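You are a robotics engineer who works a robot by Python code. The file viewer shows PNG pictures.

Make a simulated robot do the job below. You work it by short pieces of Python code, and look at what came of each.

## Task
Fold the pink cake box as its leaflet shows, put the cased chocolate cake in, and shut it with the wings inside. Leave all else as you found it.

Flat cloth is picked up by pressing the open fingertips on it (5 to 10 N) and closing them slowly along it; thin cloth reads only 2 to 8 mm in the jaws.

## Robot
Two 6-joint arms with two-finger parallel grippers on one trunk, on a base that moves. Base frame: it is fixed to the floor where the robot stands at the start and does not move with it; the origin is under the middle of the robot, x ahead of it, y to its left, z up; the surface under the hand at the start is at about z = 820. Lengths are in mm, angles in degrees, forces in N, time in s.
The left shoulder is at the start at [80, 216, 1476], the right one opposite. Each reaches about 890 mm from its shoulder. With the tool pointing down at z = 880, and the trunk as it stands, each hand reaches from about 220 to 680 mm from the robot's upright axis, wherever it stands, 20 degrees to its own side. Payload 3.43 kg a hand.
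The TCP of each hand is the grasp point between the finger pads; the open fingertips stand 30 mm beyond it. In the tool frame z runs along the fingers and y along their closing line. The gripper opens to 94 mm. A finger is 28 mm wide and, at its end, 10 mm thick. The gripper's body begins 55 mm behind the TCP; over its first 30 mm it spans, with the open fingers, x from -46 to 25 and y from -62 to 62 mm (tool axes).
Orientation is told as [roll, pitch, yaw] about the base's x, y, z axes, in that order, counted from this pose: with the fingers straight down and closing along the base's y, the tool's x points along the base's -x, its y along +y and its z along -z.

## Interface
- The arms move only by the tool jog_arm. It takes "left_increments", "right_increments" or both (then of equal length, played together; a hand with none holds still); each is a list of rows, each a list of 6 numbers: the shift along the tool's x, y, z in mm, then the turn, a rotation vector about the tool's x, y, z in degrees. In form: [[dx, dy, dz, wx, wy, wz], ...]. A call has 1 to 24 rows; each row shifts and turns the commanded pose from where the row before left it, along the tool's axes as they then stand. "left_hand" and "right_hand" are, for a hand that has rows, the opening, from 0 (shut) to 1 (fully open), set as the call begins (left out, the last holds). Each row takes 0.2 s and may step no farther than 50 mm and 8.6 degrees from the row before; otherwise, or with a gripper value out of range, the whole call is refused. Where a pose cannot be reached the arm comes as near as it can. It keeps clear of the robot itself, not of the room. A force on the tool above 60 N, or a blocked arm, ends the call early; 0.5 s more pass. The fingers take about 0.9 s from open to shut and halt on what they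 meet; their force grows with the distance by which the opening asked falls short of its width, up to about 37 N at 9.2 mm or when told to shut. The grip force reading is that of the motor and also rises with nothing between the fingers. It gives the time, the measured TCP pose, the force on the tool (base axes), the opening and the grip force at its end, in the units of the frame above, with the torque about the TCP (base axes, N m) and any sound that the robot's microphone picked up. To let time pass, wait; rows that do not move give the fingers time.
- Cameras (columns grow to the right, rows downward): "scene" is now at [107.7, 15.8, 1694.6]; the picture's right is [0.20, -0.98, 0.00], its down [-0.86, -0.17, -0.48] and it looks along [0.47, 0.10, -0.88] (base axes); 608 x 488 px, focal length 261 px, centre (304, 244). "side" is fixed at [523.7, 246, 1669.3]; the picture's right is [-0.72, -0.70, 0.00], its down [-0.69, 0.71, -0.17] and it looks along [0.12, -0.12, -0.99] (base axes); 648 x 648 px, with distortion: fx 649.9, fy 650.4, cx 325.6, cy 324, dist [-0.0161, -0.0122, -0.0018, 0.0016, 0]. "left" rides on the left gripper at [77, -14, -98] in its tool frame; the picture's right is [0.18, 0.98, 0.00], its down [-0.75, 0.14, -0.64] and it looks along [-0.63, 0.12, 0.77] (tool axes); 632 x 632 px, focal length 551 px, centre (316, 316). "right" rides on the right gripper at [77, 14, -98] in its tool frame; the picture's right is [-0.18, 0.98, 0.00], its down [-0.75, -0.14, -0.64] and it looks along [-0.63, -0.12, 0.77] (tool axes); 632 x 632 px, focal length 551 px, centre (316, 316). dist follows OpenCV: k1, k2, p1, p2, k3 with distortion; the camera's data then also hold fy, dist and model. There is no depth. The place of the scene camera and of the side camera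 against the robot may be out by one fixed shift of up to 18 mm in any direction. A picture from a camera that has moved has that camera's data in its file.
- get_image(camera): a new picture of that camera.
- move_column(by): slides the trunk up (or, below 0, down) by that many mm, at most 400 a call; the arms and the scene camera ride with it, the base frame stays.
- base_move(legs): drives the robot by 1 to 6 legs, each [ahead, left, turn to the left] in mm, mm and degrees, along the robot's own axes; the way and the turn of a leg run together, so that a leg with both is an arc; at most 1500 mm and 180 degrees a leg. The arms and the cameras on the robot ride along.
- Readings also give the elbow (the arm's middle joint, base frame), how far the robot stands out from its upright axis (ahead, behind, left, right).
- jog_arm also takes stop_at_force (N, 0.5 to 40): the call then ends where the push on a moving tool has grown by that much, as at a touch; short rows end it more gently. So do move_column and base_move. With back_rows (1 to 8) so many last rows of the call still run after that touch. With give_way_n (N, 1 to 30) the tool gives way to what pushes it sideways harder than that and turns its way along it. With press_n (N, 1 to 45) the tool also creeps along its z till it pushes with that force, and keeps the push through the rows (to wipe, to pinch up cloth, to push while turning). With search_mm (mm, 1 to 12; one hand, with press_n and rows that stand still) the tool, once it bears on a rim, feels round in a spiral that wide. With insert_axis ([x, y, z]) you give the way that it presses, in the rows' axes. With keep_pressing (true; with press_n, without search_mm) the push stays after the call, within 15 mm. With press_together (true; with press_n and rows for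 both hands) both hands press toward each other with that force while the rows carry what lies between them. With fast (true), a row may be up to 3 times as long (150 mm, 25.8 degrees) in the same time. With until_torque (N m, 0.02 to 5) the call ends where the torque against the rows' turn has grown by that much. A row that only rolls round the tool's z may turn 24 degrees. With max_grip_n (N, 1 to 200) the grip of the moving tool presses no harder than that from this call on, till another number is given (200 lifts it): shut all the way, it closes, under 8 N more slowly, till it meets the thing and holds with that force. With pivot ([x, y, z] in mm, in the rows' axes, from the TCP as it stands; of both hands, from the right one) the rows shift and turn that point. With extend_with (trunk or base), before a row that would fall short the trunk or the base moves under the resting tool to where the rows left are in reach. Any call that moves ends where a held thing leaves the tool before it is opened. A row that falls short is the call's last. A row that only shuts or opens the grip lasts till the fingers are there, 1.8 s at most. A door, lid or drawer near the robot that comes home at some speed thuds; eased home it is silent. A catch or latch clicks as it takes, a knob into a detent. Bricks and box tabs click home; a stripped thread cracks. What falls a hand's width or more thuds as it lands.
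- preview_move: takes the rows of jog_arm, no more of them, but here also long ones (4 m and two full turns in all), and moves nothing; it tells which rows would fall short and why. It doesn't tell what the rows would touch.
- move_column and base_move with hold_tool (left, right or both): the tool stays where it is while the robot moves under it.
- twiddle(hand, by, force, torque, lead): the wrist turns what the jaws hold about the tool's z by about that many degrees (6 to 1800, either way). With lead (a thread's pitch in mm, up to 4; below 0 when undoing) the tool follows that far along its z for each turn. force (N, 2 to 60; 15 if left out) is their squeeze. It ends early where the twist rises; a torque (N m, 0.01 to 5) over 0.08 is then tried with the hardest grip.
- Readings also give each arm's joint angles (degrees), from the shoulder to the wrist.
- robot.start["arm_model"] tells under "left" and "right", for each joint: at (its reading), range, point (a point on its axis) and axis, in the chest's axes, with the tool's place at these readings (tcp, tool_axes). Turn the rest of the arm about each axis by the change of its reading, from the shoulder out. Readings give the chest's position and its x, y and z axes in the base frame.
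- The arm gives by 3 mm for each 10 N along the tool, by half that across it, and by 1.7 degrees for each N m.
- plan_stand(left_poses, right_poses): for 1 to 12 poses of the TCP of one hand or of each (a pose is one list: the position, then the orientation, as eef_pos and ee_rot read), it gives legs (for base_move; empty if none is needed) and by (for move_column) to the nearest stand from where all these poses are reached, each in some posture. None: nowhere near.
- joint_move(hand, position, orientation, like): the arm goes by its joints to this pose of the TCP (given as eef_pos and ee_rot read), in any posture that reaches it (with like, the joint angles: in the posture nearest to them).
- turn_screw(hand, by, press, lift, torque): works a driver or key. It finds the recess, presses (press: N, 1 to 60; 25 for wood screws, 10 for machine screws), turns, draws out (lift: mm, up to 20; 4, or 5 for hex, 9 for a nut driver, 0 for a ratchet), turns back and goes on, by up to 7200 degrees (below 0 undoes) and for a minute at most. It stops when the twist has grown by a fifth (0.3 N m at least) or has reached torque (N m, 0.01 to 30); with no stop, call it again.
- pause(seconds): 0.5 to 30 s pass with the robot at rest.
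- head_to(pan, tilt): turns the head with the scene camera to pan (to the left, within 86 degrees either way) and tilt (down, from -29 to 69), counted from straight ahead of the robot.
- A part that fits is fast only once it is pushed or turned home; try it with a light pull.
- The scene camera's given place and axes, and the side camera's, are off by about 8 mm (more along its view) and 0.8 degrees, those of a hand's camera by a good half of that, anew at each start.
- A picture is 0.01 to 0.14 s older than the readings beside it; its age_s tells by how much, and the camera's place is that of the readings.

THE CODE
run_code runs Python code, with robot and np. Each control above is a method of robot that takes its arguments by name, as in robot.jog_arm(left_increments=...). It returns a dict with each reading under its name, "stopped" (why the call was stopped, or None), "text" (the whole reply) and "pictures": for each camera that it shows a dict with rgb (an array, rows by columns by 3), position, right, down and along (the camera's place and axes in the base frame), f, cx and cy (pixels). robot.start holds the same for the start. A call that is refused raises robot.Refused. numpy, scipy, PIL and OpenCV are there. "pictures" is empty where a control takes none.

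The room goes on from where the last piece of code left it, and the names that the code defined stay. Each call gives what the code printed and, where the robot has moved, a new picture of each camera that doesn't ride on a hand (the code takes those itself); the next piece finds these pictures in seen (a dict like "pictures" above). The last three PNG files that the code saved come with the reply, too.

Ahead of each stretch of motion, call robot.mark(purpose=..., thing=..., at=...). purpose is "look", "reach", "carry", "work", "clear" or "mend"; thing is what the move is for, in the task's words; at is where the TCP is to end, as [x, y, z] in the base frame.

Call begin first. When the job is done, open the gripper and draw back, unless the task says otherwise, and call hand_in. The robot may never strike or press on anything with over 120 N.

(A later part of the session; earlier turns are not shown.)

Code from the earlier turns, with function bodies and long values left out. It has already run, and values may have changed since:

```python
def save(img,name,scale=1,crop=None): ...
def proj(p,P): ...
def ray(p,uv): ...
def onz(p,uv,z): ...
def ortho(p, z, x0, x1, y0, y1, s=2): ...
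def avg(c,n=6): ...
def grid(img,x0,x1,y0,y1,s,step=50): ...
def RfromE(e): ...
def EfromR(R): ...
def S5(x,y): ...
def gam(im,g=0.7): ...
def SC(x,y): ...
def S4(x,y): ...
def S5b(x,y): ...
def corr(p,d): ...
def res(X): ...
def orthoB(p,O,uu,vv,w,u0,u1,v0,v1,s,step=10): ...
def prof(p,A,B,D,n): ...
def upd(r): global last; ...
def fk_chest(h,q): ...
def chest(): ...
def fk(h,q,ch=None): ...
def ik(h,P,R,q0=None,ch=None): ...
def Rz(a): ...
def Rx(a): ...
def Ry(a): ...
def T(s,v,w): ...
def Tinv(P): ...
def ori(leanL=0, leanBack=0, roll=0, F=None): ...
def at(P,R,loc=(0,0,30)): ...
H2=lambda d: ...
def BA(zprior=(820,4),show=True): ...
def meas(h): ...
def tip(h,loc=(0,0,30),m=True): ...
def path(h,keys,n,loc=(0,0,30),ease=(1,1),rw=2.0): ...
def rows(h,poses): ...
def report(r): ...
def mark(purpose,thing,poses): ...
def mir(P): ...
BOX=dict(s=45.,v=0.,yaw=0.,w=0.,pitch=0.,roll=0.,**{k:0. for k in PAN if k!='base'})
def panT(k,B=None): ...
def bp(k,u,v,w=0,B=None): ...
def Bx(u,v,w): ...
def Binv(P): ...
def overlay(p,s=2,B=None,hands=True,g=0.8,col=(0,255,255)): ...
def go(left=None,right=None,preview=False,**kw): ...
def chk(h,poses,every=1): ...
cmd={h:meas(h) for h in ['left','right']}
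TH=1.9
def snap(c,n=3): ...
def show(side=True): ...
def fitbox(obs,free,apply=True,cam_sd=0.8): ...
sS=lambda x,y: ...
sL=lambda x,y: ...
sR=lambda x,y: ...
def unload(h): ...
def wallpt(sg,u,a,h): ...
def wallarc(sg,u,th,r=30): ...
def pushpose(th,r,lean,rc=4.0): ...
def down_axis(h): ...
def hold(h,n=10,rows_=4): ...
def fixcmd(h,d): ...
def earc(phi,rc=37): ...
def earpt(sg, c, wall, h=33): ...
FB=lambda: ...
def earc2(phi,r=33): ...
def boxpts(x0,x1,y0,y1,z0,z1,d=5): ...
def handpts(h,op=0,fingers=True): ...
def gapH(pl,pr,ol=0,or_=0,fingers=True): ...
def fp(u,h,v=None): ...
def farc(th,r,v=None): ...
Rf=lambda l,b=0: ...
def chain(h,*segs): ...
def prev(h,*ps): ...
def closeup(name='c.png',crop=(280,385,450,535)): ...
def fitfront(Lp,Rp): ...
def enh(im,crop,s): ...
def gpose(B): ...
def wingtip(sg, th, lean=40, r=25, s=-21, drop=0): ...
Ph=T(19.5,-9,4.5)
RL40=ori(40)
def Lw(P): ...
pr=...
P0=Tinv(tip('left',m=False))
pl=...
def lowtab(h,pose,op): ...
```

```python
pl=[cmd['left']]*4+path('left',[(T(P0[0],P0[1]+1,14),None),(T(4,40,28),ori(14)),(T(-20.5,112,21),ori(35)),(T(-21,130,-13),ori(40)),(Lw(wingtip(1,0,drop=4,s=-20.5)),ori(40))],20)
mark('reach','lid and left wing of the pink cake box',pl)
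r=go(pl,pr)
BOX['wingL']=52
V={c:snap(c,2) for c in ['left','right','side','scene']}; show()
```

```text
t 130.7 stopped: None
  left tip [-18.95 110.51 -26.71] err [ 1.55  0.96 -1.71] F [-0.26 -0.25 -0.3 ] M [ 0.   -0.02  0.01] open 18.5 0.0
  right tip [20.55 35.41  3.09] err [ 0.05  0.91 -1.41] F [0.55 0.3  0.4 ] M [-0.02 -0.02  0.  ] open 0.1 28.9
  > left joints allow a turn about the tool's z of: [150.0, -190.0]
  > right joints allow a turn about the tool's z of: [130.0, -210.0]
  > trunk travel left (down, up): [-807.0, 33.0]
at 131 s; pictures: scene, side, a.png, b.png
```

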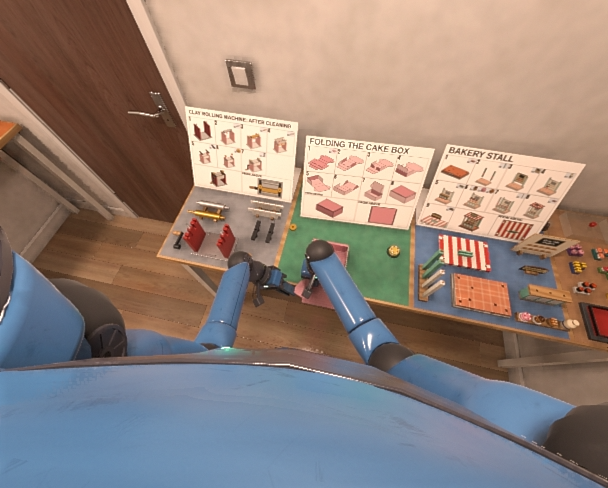

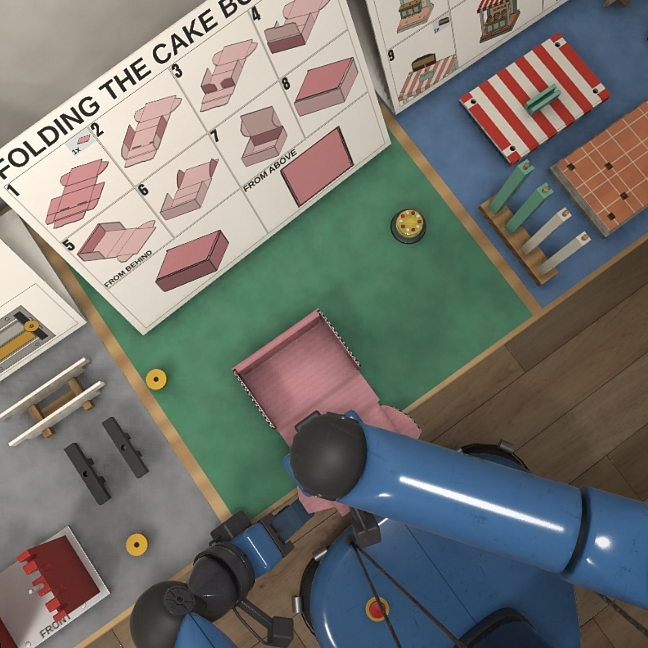

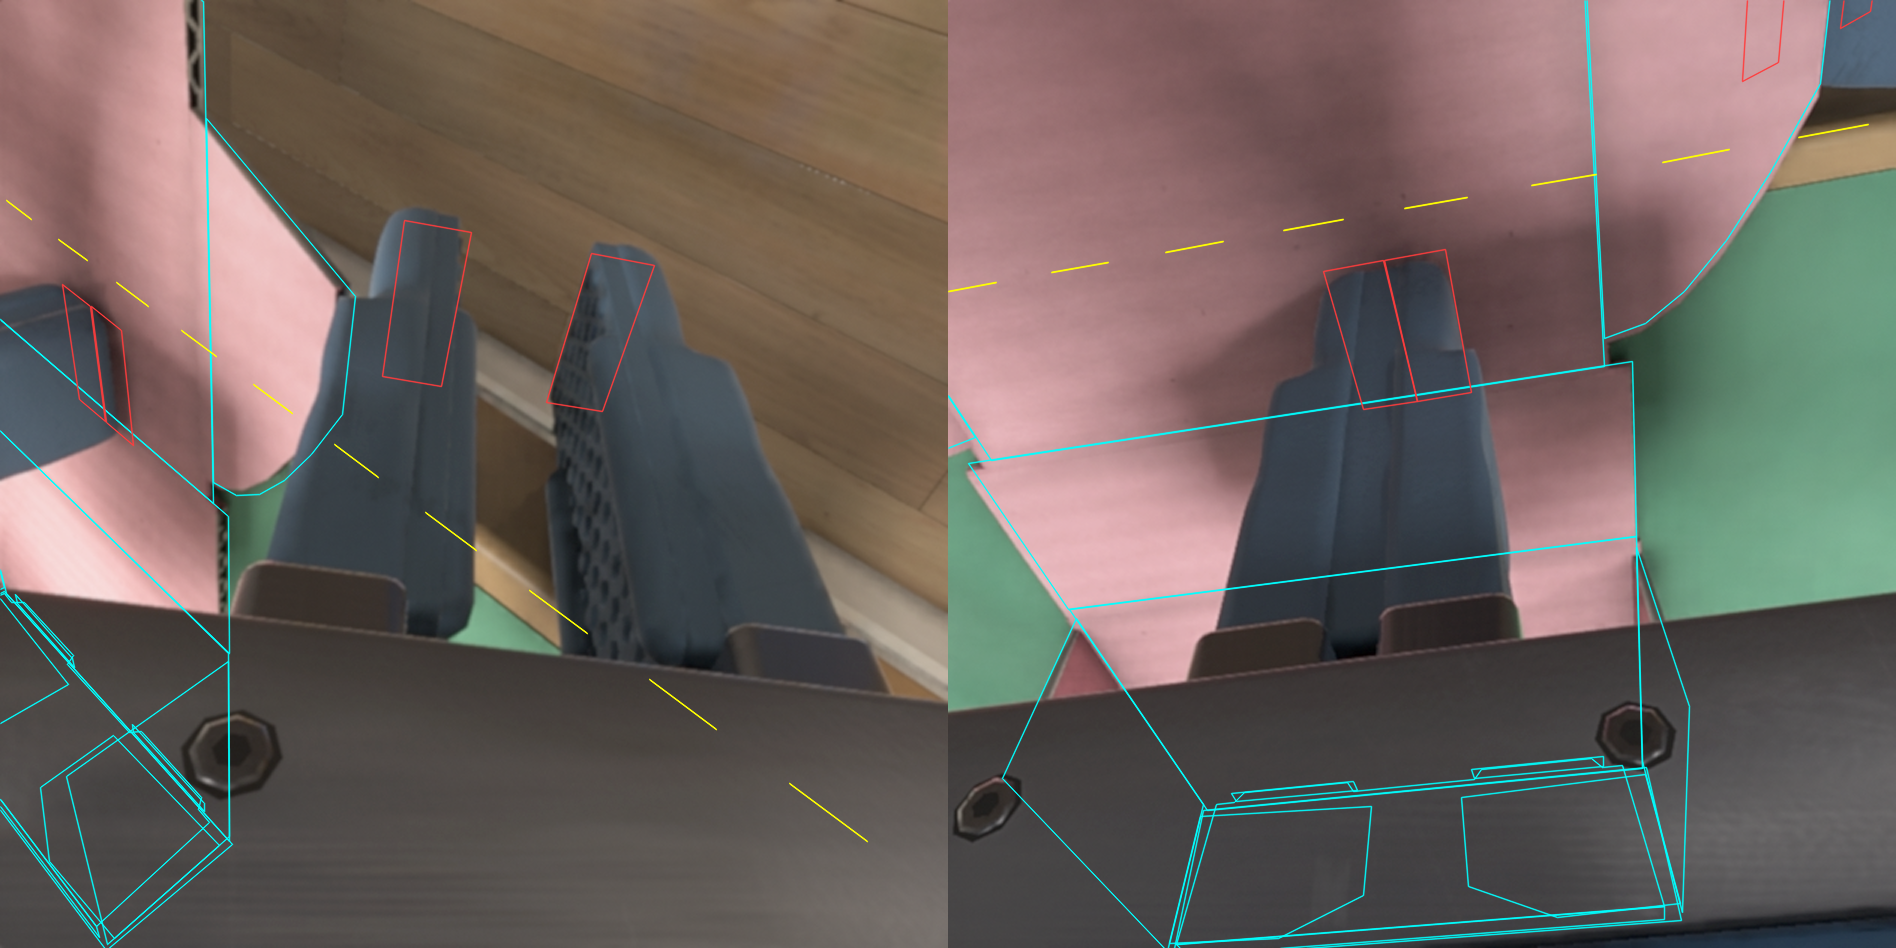

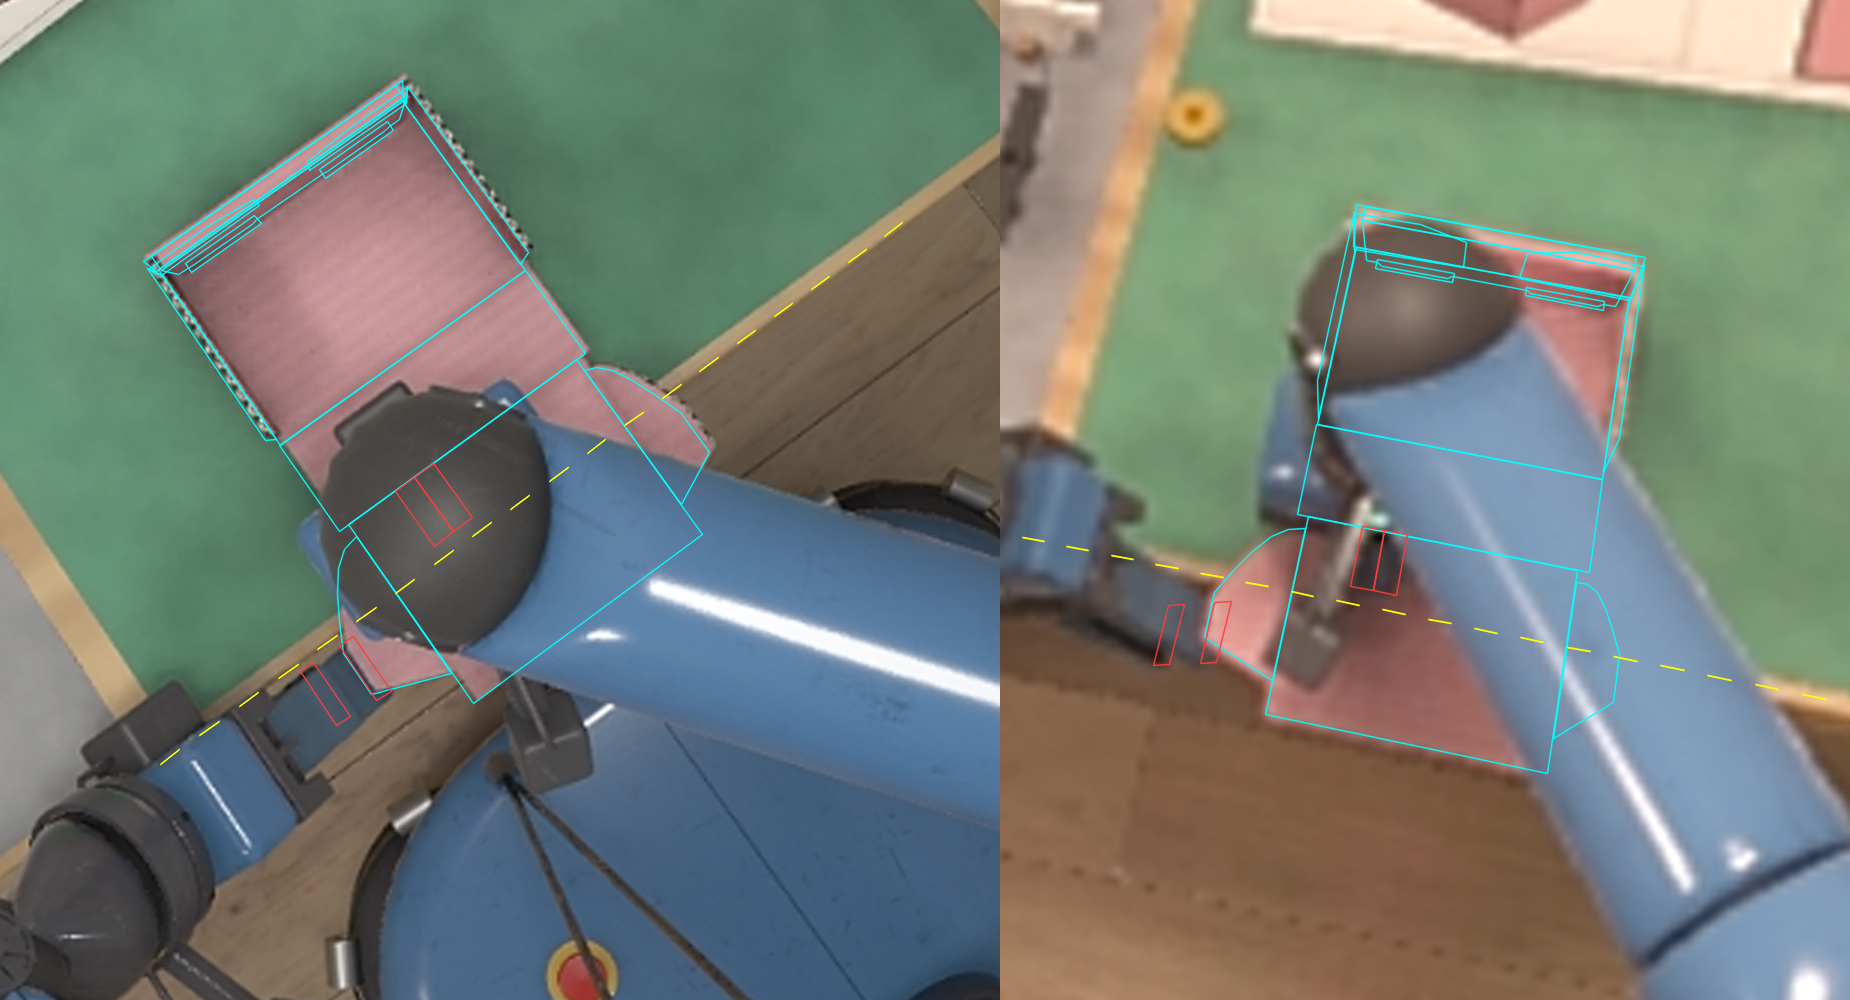

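```python
BOX['wingL']=49
fixcmd('left',(1.4,0.6,-1.0)); fixcmd('right',(0,0.5,-0.6))
mark('work','left wing of the pink cake box',[at(Lw(wingtip(1,100,s=-20)),RL40)])
hold('right',13,4)
pl=path('left',[(Lw(wingtip(1,th,s=-19.5)),None) for th in range(0,101,10)],14)
r=go(left=pl)
BOX['wingR']=100
V={c:snap(c,2) for c in ['left','right','side','scene']}; show()
```

```text
t 131.8 stopped: None
  left tip [-21.36 109.87 -25.73] err [-2.26 -0.28  0.28] F [-0.67 -0.22 -0.2 ] M [-0.02  0.01  0.01] open 18.5 0.1
  right tip [19.66 34.69  2.7 ] err [0. 0. 0.] F [-1.31 -2.27 14.4 ] M [-0.11 -0.01 -0.01] open 0.1 28.8
  > left_mean force: [0.0, 0.15, 0.04]
  > right_mean force: [-2.49, -1.78, 11.23]
  > right_still pressing with: 13
  > right joints allow a turn about the tool's z of: [130.0, -210.0]
  > trunk travel left (down, up): [-807.0, 33.0]
t 134.9 stopped: None
  left tip [-22.4   77.53  13.55] err [-2.9  -1.91 -0.01] F [-0.42  2.87 -1.8 ] M [ 0.07  0.   -0.02] open 18.3 0.1
  right tip [19.72 34.59  2.67] err [-0.78 -0.41  4.29] F [-2.65 -4.45 12.7 ] M [-0.11  0.04 -0.02] open 0.1 29.0
  > right_still pressing with: 13
  > left joints allow a turn about the tool's z of: [160.0, -180.0]
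  > trunk travel left (down, up): [-807.0, 33.0]
at 135 s; pictures: scene, side, a.png, b.png
```

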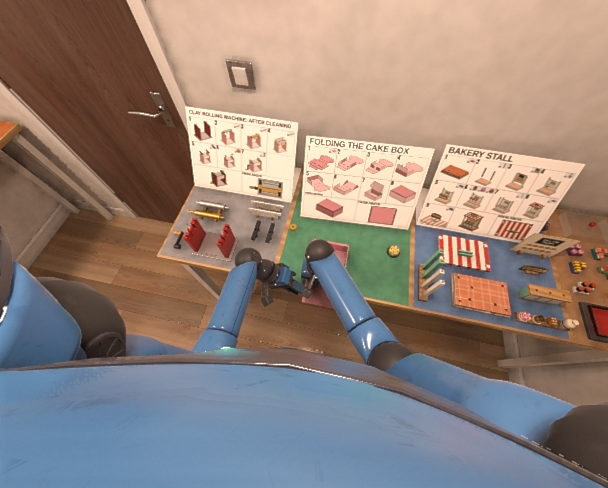

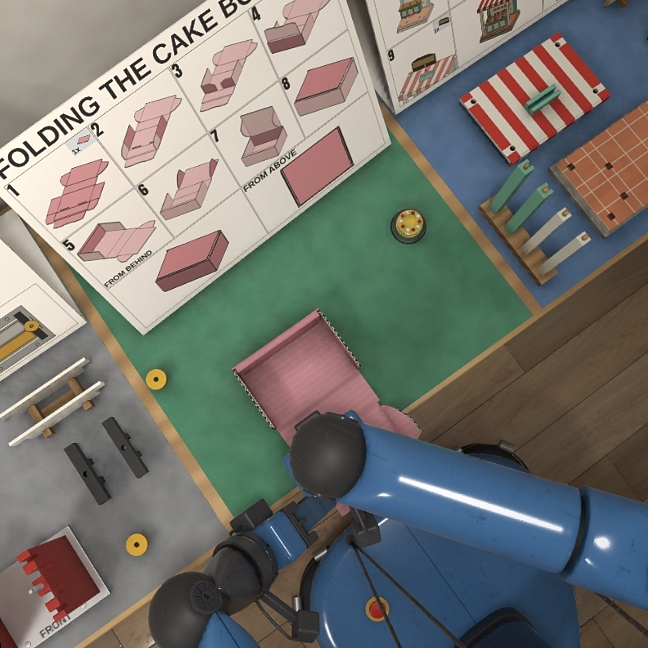

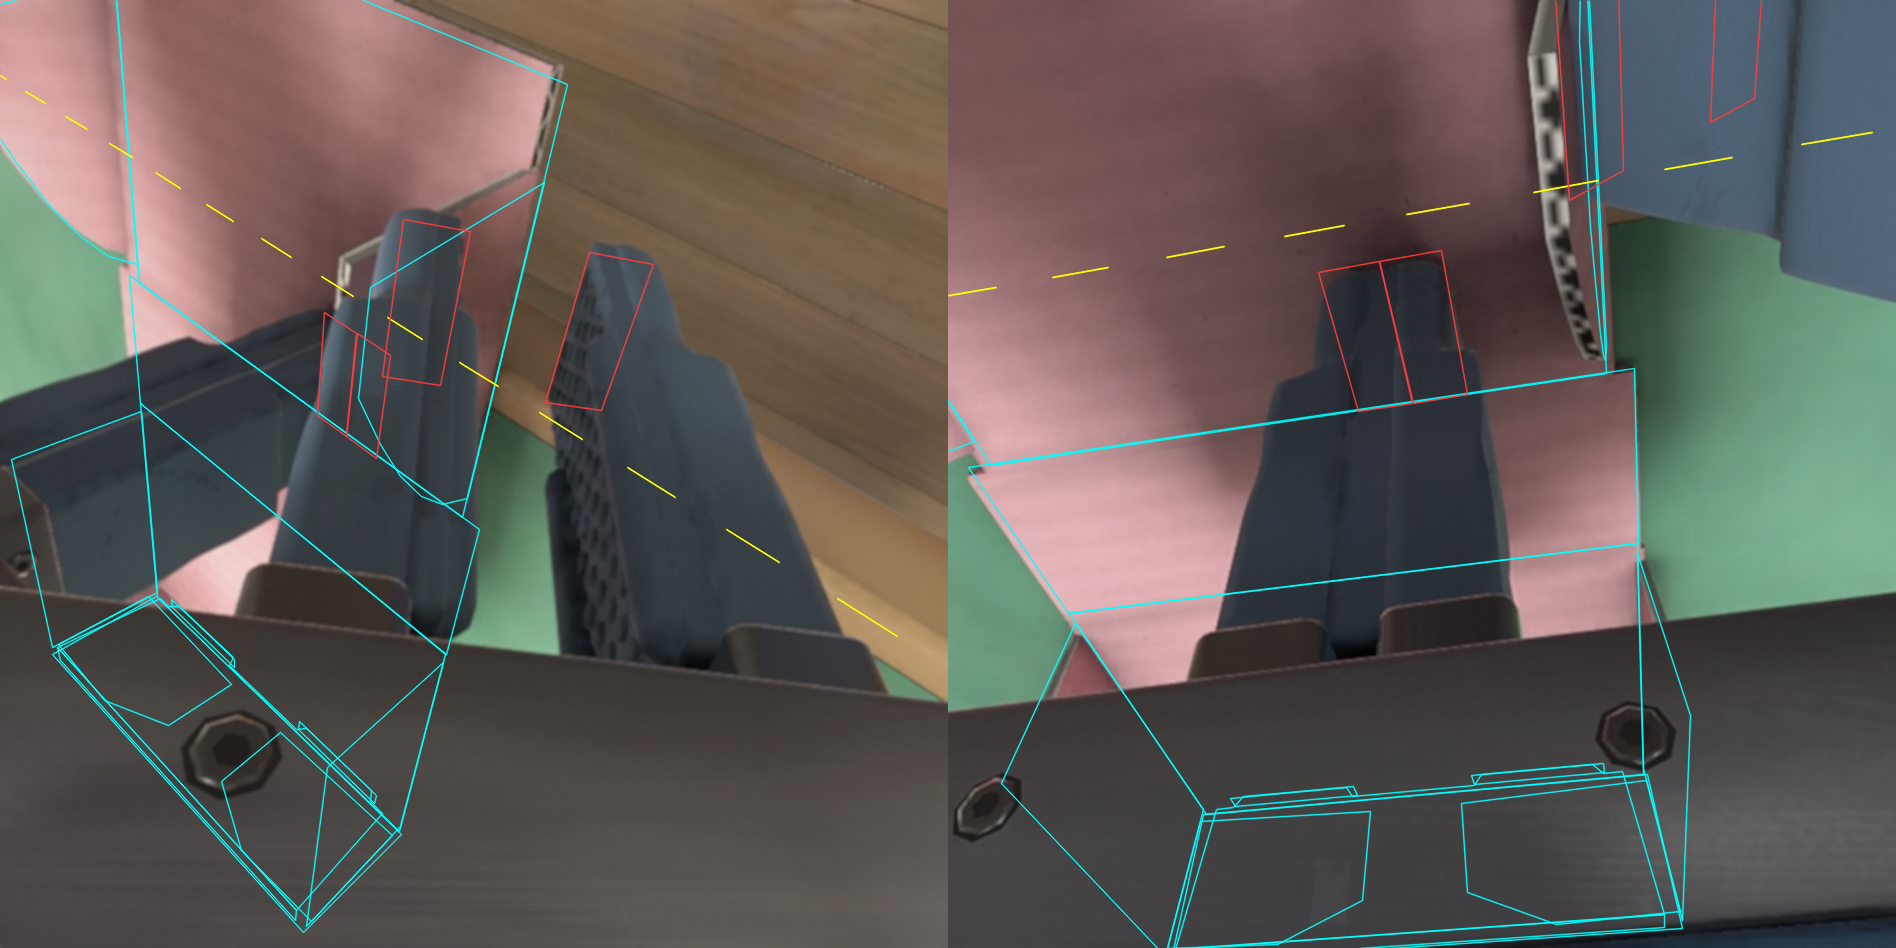

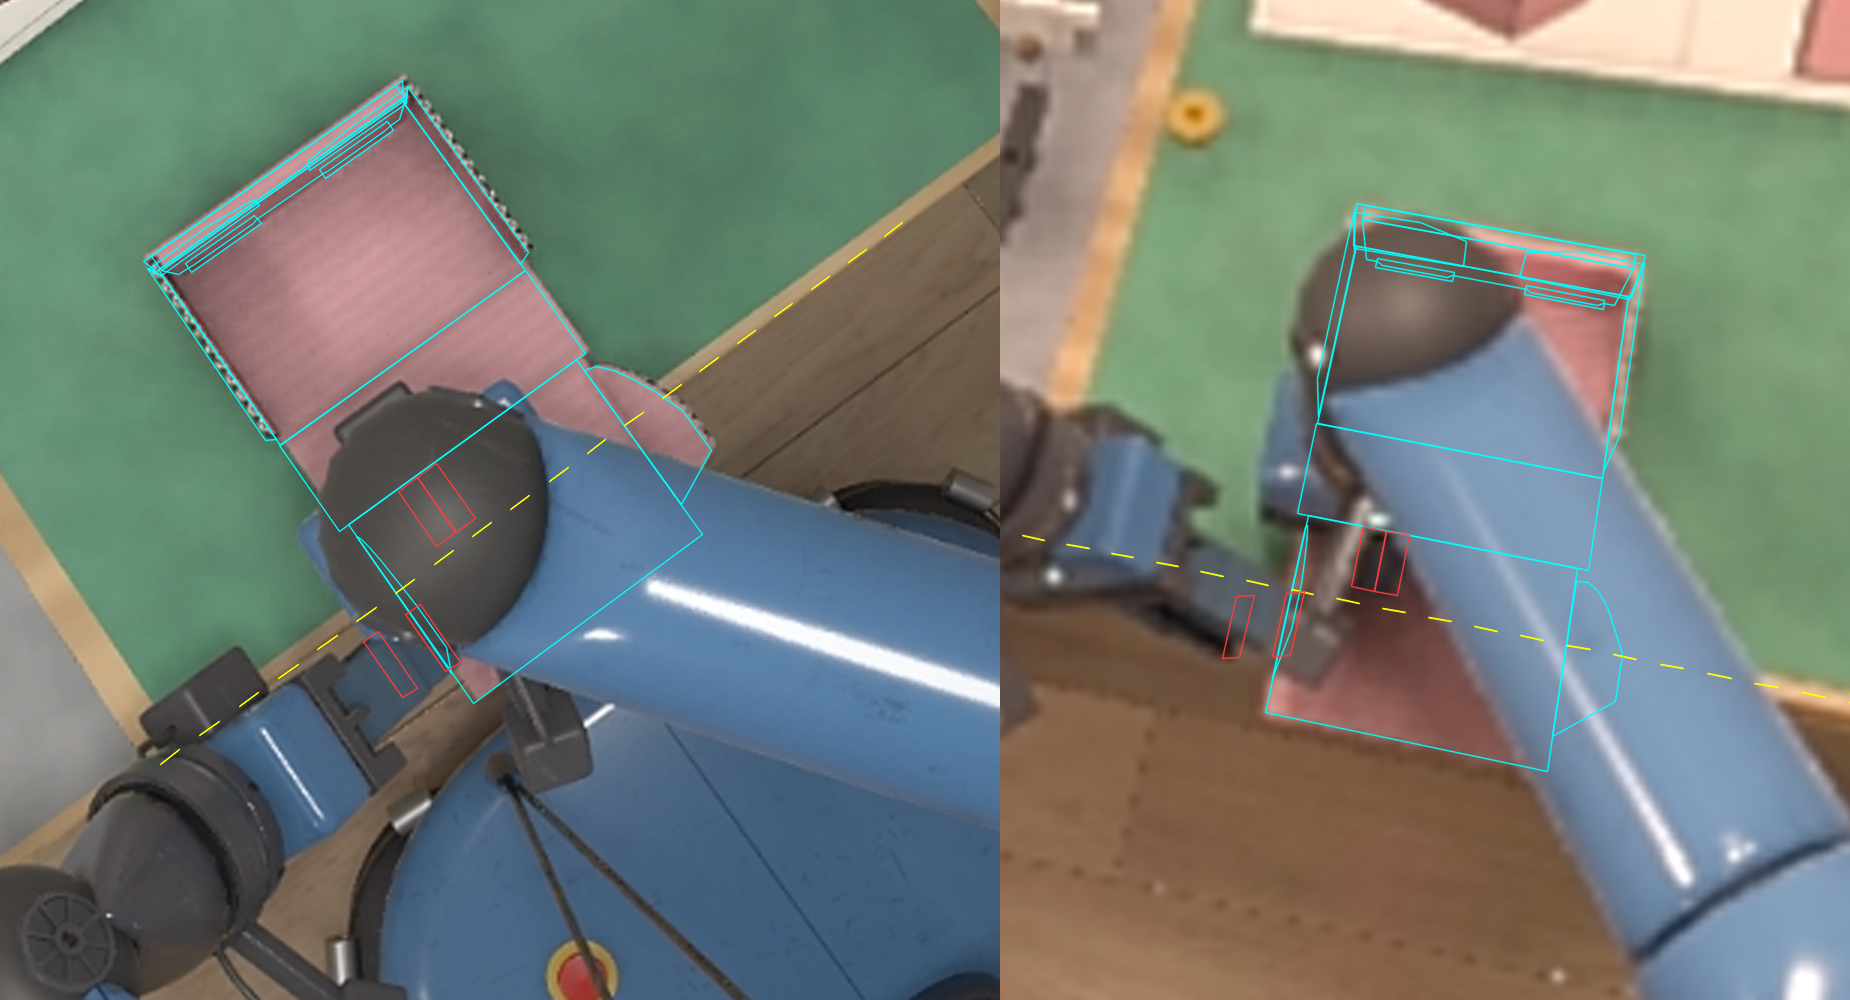

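```python
fixcmd('left',(-2.2,-1.5,0.2))
def fing(op=0):
    g=op/2; L=[]
    d=np.array([(np.cos(a)*np.cos(b),np.sin(a)*np.cos(b),np.sin(b)) for a in np.radians(range(0,360,20)) for b in np.radians(range(-80,91,17))])*4
    for sg in (1,-1):
        C=np.array([(x,sg*(g+6),z) for x in (-10,-5,0,5,10) for z in np.arange(8,26.1,1.5)])
        Q=(C[:,None]+d[None]).reshape(-1,3); L.append(Q)
        Q2=Q.copy(); Q2[:,1]=sg*g; L.append(Q2[::3])
        L.append(boxpts(-15.5,15.5,sg*g,sg*(g+15),-38,6,1.5))
    return np.vstack(L)
F0=fing(0)
def touch_lid(R,a,vb,B,pts=F0):
    Rl,t=panT('lid',B); P=bp('lid',132.5+a,vb,0,B)-R@np.array([0,0,30.])
    Q=(pts@R.T+P-t)@Rl; m=(Q[:,0]>132.5)&(Q[:,0]<222.5)&(abs(Q[:,1])<59.9)
    i=Q[m][:,2].argmax(); c=Q[m][i]
    return (P-Rl[:,2]*(c[2]+TH/2),R),c
RL55=ori(55)
def liftpose(tb,tl,vin):
    B=dict(BOX,back=tb,lid=tl); Rl,t=panT('lid',B); ph=np.radians(tb+tl)
    a=72+12*np.cos(ph)-10*np.sin(ph)*(1 if tb+tl<80 else 0.3 if tb+tl<100 else -0.3)
    return touch_lid(RL55,a,-(59.6-vin),B)
KEY=[(0,0,5),(15,0,5),(30,0,5),(45,0,6),(60,0,8),(75,0,12),(92,2,18),(94,14,21),(94,27,21),(94,39,21),(94,50,21)]
for k in KEY:
    p,c=liftpose(*k); print(k,Tinv(p[0]+p[1]@np.array([0,0,30])).round(1),'contact a,v',(c[0]-132.5).round(1),c[1].round(1))
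Ls=[liftpose(*k)[0] for k in KEY]; tp=lambda p:p[0]+p[1]@np.array([0,0,30.])
RH=ori(-12); Pr=T(173.5,-5,46)
pl=path('left',[(T(-24,92,10),ori(42)),(T(-40,93,-6),ori(49)),(T(-50,78,-18),ori(54)),(tp(Ls[0])-[0,0,3],RL55)],18)
P0=Tinv(tip('right',m=False))
pr=[cmd['right']]*4+path('right',[(T(P0[0]+2,P0[1],16),None),(T(75,20,52),ori(-5)),(T(158,-2,60),ori(-11)),(Pr,RH)],14)
go(pl,pr,preview=True); print([gapH(a,b,0,0) for a,b in zip(pl,pr)])
sw=chain('left',([(tp(pl[-1]),RL55)],10),([(tp(p),RL55) for p in Ls],22))
prev('left',*sw); print([gapH(p,pr[-1]) for p in sw[1]]); chk('left',sw[1],5); chk('right',pr,6)
print([lowtab('left',p,0)[2] for p in pl[:12:2]])
```

```text
(0, 0, 5) [-49.3  64.6 -15.4] contact a,v 73.3 -59.3
(15, 0, 5) [-46.9  64.6  15.3] contact a,v 74.7 -59.3
(30, 0, 5) [-36.4  64.6  44.3] contact a,v 74.5 -59.5
(45, 0, 6) [-19.   63.6  69.2] contact a,v 76.1 -59.8
(60, 0, 8) [ 4.4 61.6 88.8] contact a,v 76.7 -59.5
(75, 0, 12) [ 28.1  57.6 100.5] contact a,v 87.4 -59.9
(92, 2, 18) [ 69.5  51.6 113.7] contact a,v 85.4 -59.5
(94, 14, 21) [ 89.   48.6 117. ] contact a,v 71.6 -45.8
(94, 27, 21) [104.   48.6 110.9] contact a,v 71.5 -44.8
(94, 39, 21) [116.2  48.6 102.4] contact a,v 70.8 -45.5
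(94, 50, 21) [125.7  48.6  92.7] contact a,v 71.3 -45.5
left_increments 18 max 6.3 1.5
right_increments 18 max 19.3 1.3
every row is in reach
[25.5, 28.4, 32.5, 36.7, 40.0, 45.7, 53.3, 71.4, 93.5, 114.0, 130.9, 144.8, 155.1, 164.7, 173.0, 177.7, 176.4, 175.5]
max step 14.7 1.8 every row is in reach
[173.6, 170.1, 165.2, 159.2, 152.0, 144.1, 136.8, 129.5, 118.2, 106.4, 95.4, 84.3, 74.6, 67.2, 62.5, 58.6, 53.3, 44.9, 41.8, 42.4, 44.4, 46.0]
left 0 [-49.  65. -15.] [  9.  -7.   0.  71.  55. -82. -26.] 0.0
left 5 [-39.  65.  39.] [  9.  -9.   0.  84.  54. -88. -17.] 0.0
left 10 [ 8. 61. 91.] [  7.  -5.   0.  89.  55. -92.  -8.] 0.0
left 15 [ 76.  50. 115.] [  4.   5.   0.  82.  55. -92.  -4.] 0.0
left 20 [123.  49.  95.] [  3.  14.   0.  67.  55. -88.  -9.] 0.0
left 21 [126.  49.  93.] [  3.  15.   0.  66.  55. -87.  -9.] 0.0
right 0 [20. 35. -2.] [-37.  11.   0.  73.   0. -83.  37.] 0.0
right 6 [26. 34. 24.] [-36.  10.   0.  78.   1. -88.  36.] 0.0
right 12 [119.   8.  58.] [-24.  19.   0.  72.   7. -87.  24.] 0.0
right 17 [174.  -5.  46.] [-18.  27.   0.  56.  12. -79.  17.] 0.0
[np.float64(52.8), np.float64(50.4), np.float64(44.7), np.float64(49.7), np.float64(37.7), np.float64(27.5)]
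at 135 s; pictures: scene, side
```

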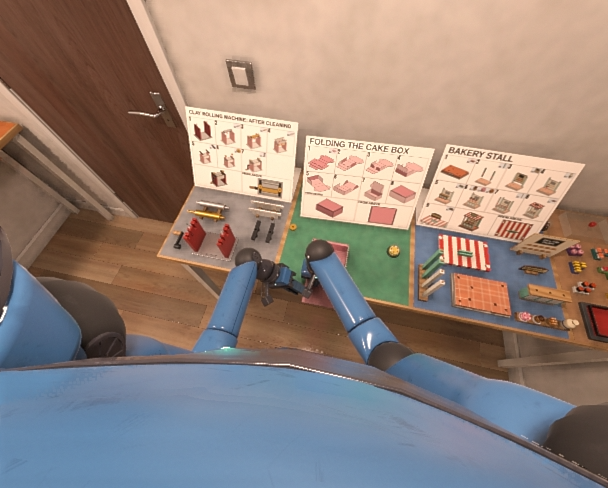

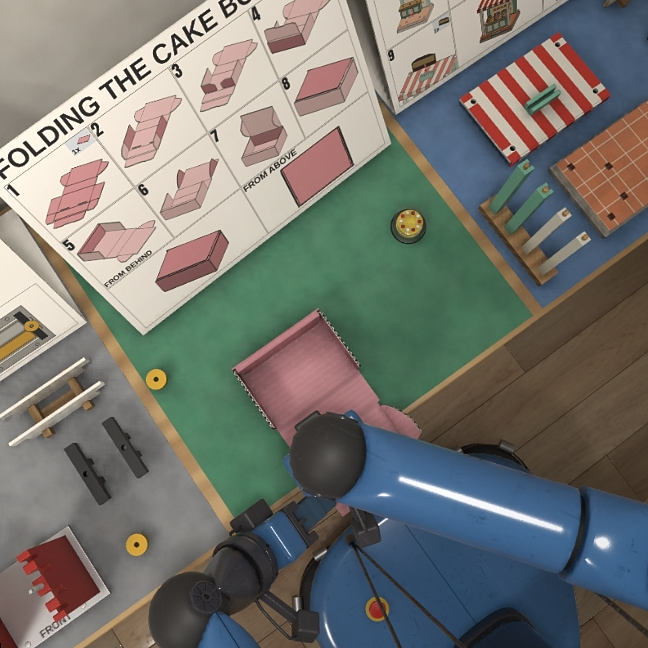

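```python
mark('reach','lid and front wall of the pink cake box',pl)
r=go(pl,pr,left_hand=0)
BOX['wingR']=54
V={c:snap(c,2) for c in ['left','right','side','scene']}; show()
```

```text
t 139.0 stopped: None
  left tip [-48.77  64.71 -18.61] err [ 0.53  0.11 -0.22] F [ 0.47 -0.32  0.  ] M [0. 0. 0.] open 0.0 26.6
  right tip [173.03  -5.26  43.92] err [-0.47 -0.26 -2.08] F [-0.1  -0.02  2.  ] M [-0.02 -0.    0.  ] open 0.1 28.2
  > left joints allow a turn about the tool's z of: [140.0, -200.0]
  > right joints allow a turn about the tool's z of: [150.0, -180.0]
  > trunk travel left (down, up): [-807.0, 33.0]
at 139 s; pictures: scene, side, a.png, b.png
```

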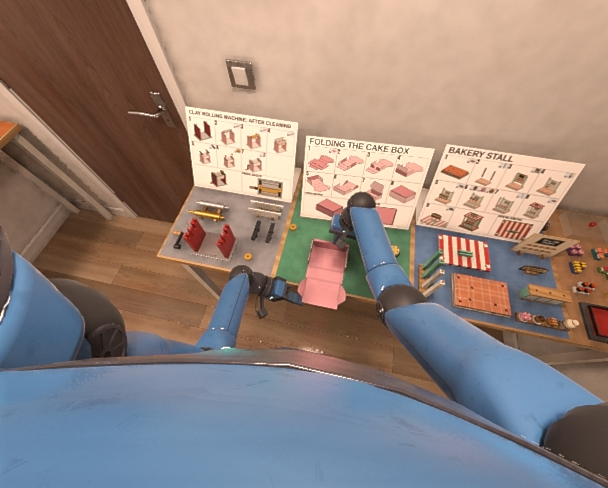

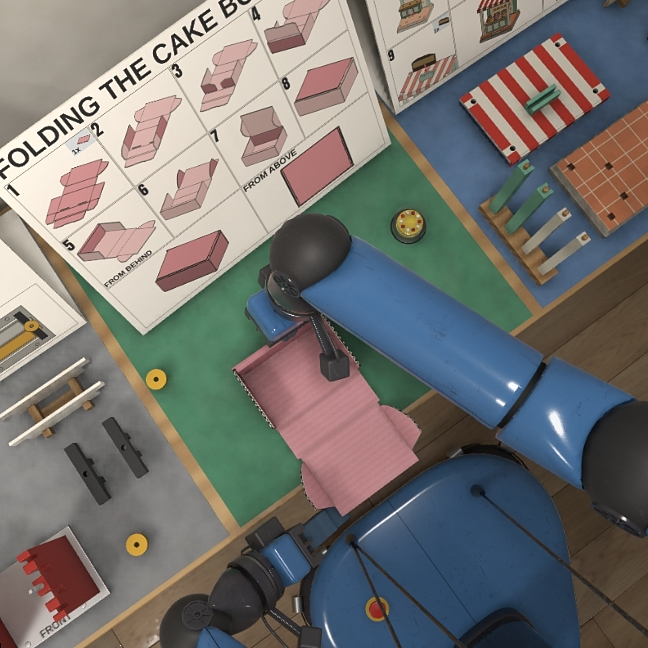

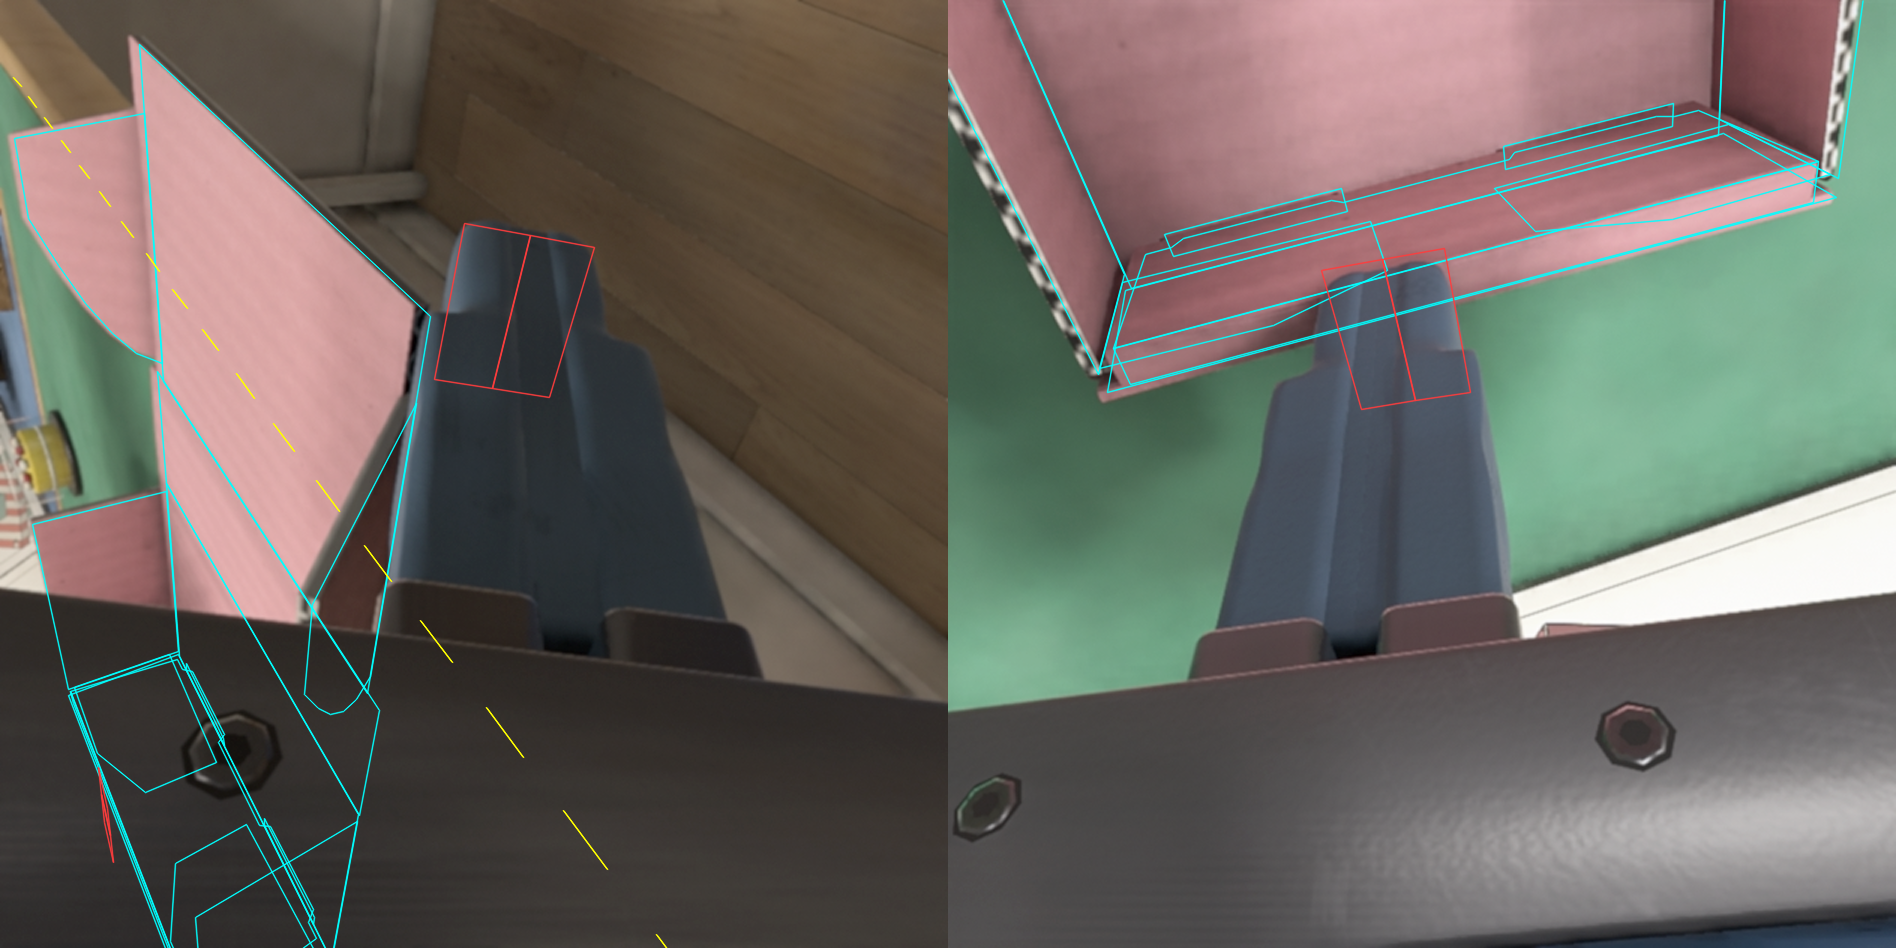

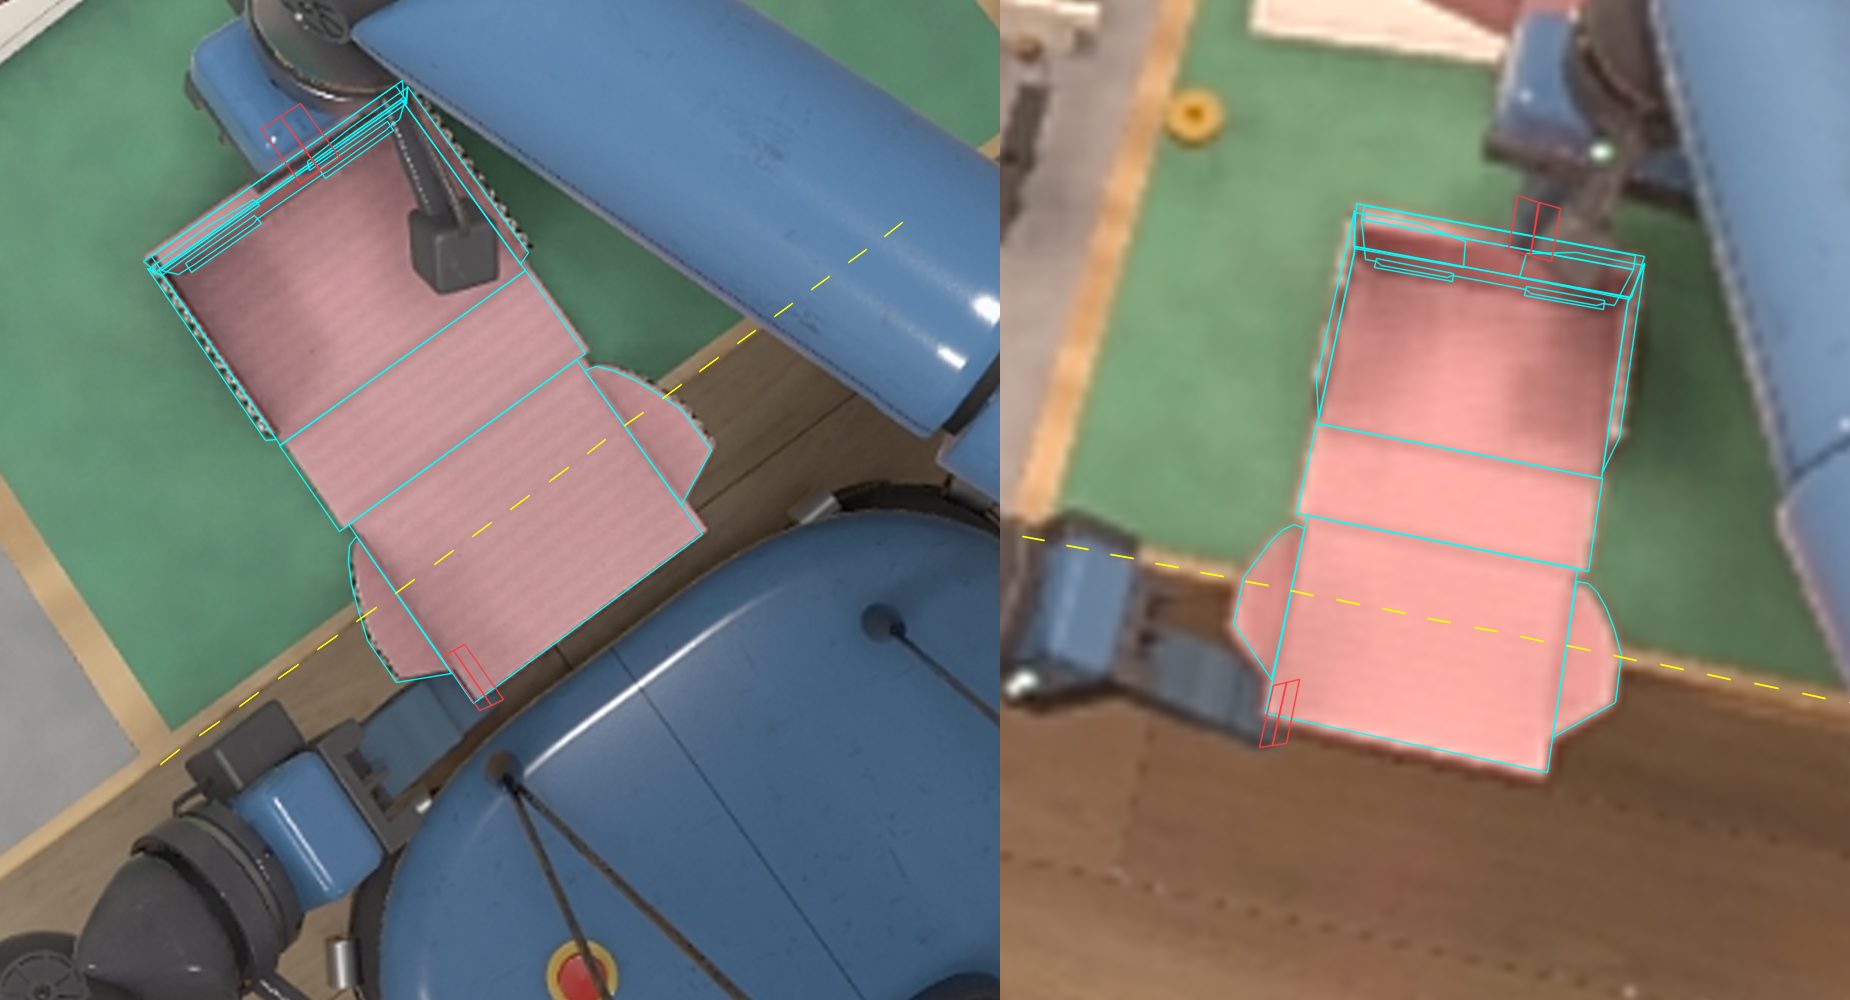

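```python
pl=path('left',[(tp(p),RL55) for p in Ls[:7]],20)
mark('work','back wall and lid of the pink cake box',pl)
hold('right',15,3)
r=go(left=pl)
BOX.update(back=92,lid=2)
V={c:snap(c,2) for c in ['left','right','side','scene']}; show()
```

```text
t 140.0 stopped: None
  left tip [-49.33  65.13 -18.26] err [-0.03  0.53  0.13] F [0.71 0.03 0.3 ] M [ 0.01 -0.01 -0.01] open 0.0 27.0
  right tip [173.94  -4.65  43.95] err [0. 0. 0.] F [-2.45 -2.17 15.  ] M [-0.05  0.2   0.05] open 0.1 28.7
  > left_mean force: [0.18, -0.09, 0.05]
  > right_mean force: [-1.47, -1.24, 10.9]
  > right_still pressing with: 15
  > right joints allow a turn about the tool's z of: [150.0, -180.0]
  > trunk travel left (down, up): [-807.0, 33.0]
t 145.0 stopped: None
  left tip [ 69.24  52.22 113.82] err [-0.24  0.62  0.08] F [ 0.07 -0.39 -0.1 ] M [-0.04  0.01 -0.02] open 0.0 26.2
  right tip [173.68  -4.66  43.35] err [0.18 0.34 3.88] F [-0.12 -1.04 14.3 ] M [-0.02  0.14  0.01] open 0.1 29.0
  > right_still pressing with: 15
  > left joints allow a turn about the tool's z of: [160.0, -170.0]
  > trunk travel left (down, up): [-807.0, 33.0]
at 145 s; pictures: scene, side, a.png, b.png
```

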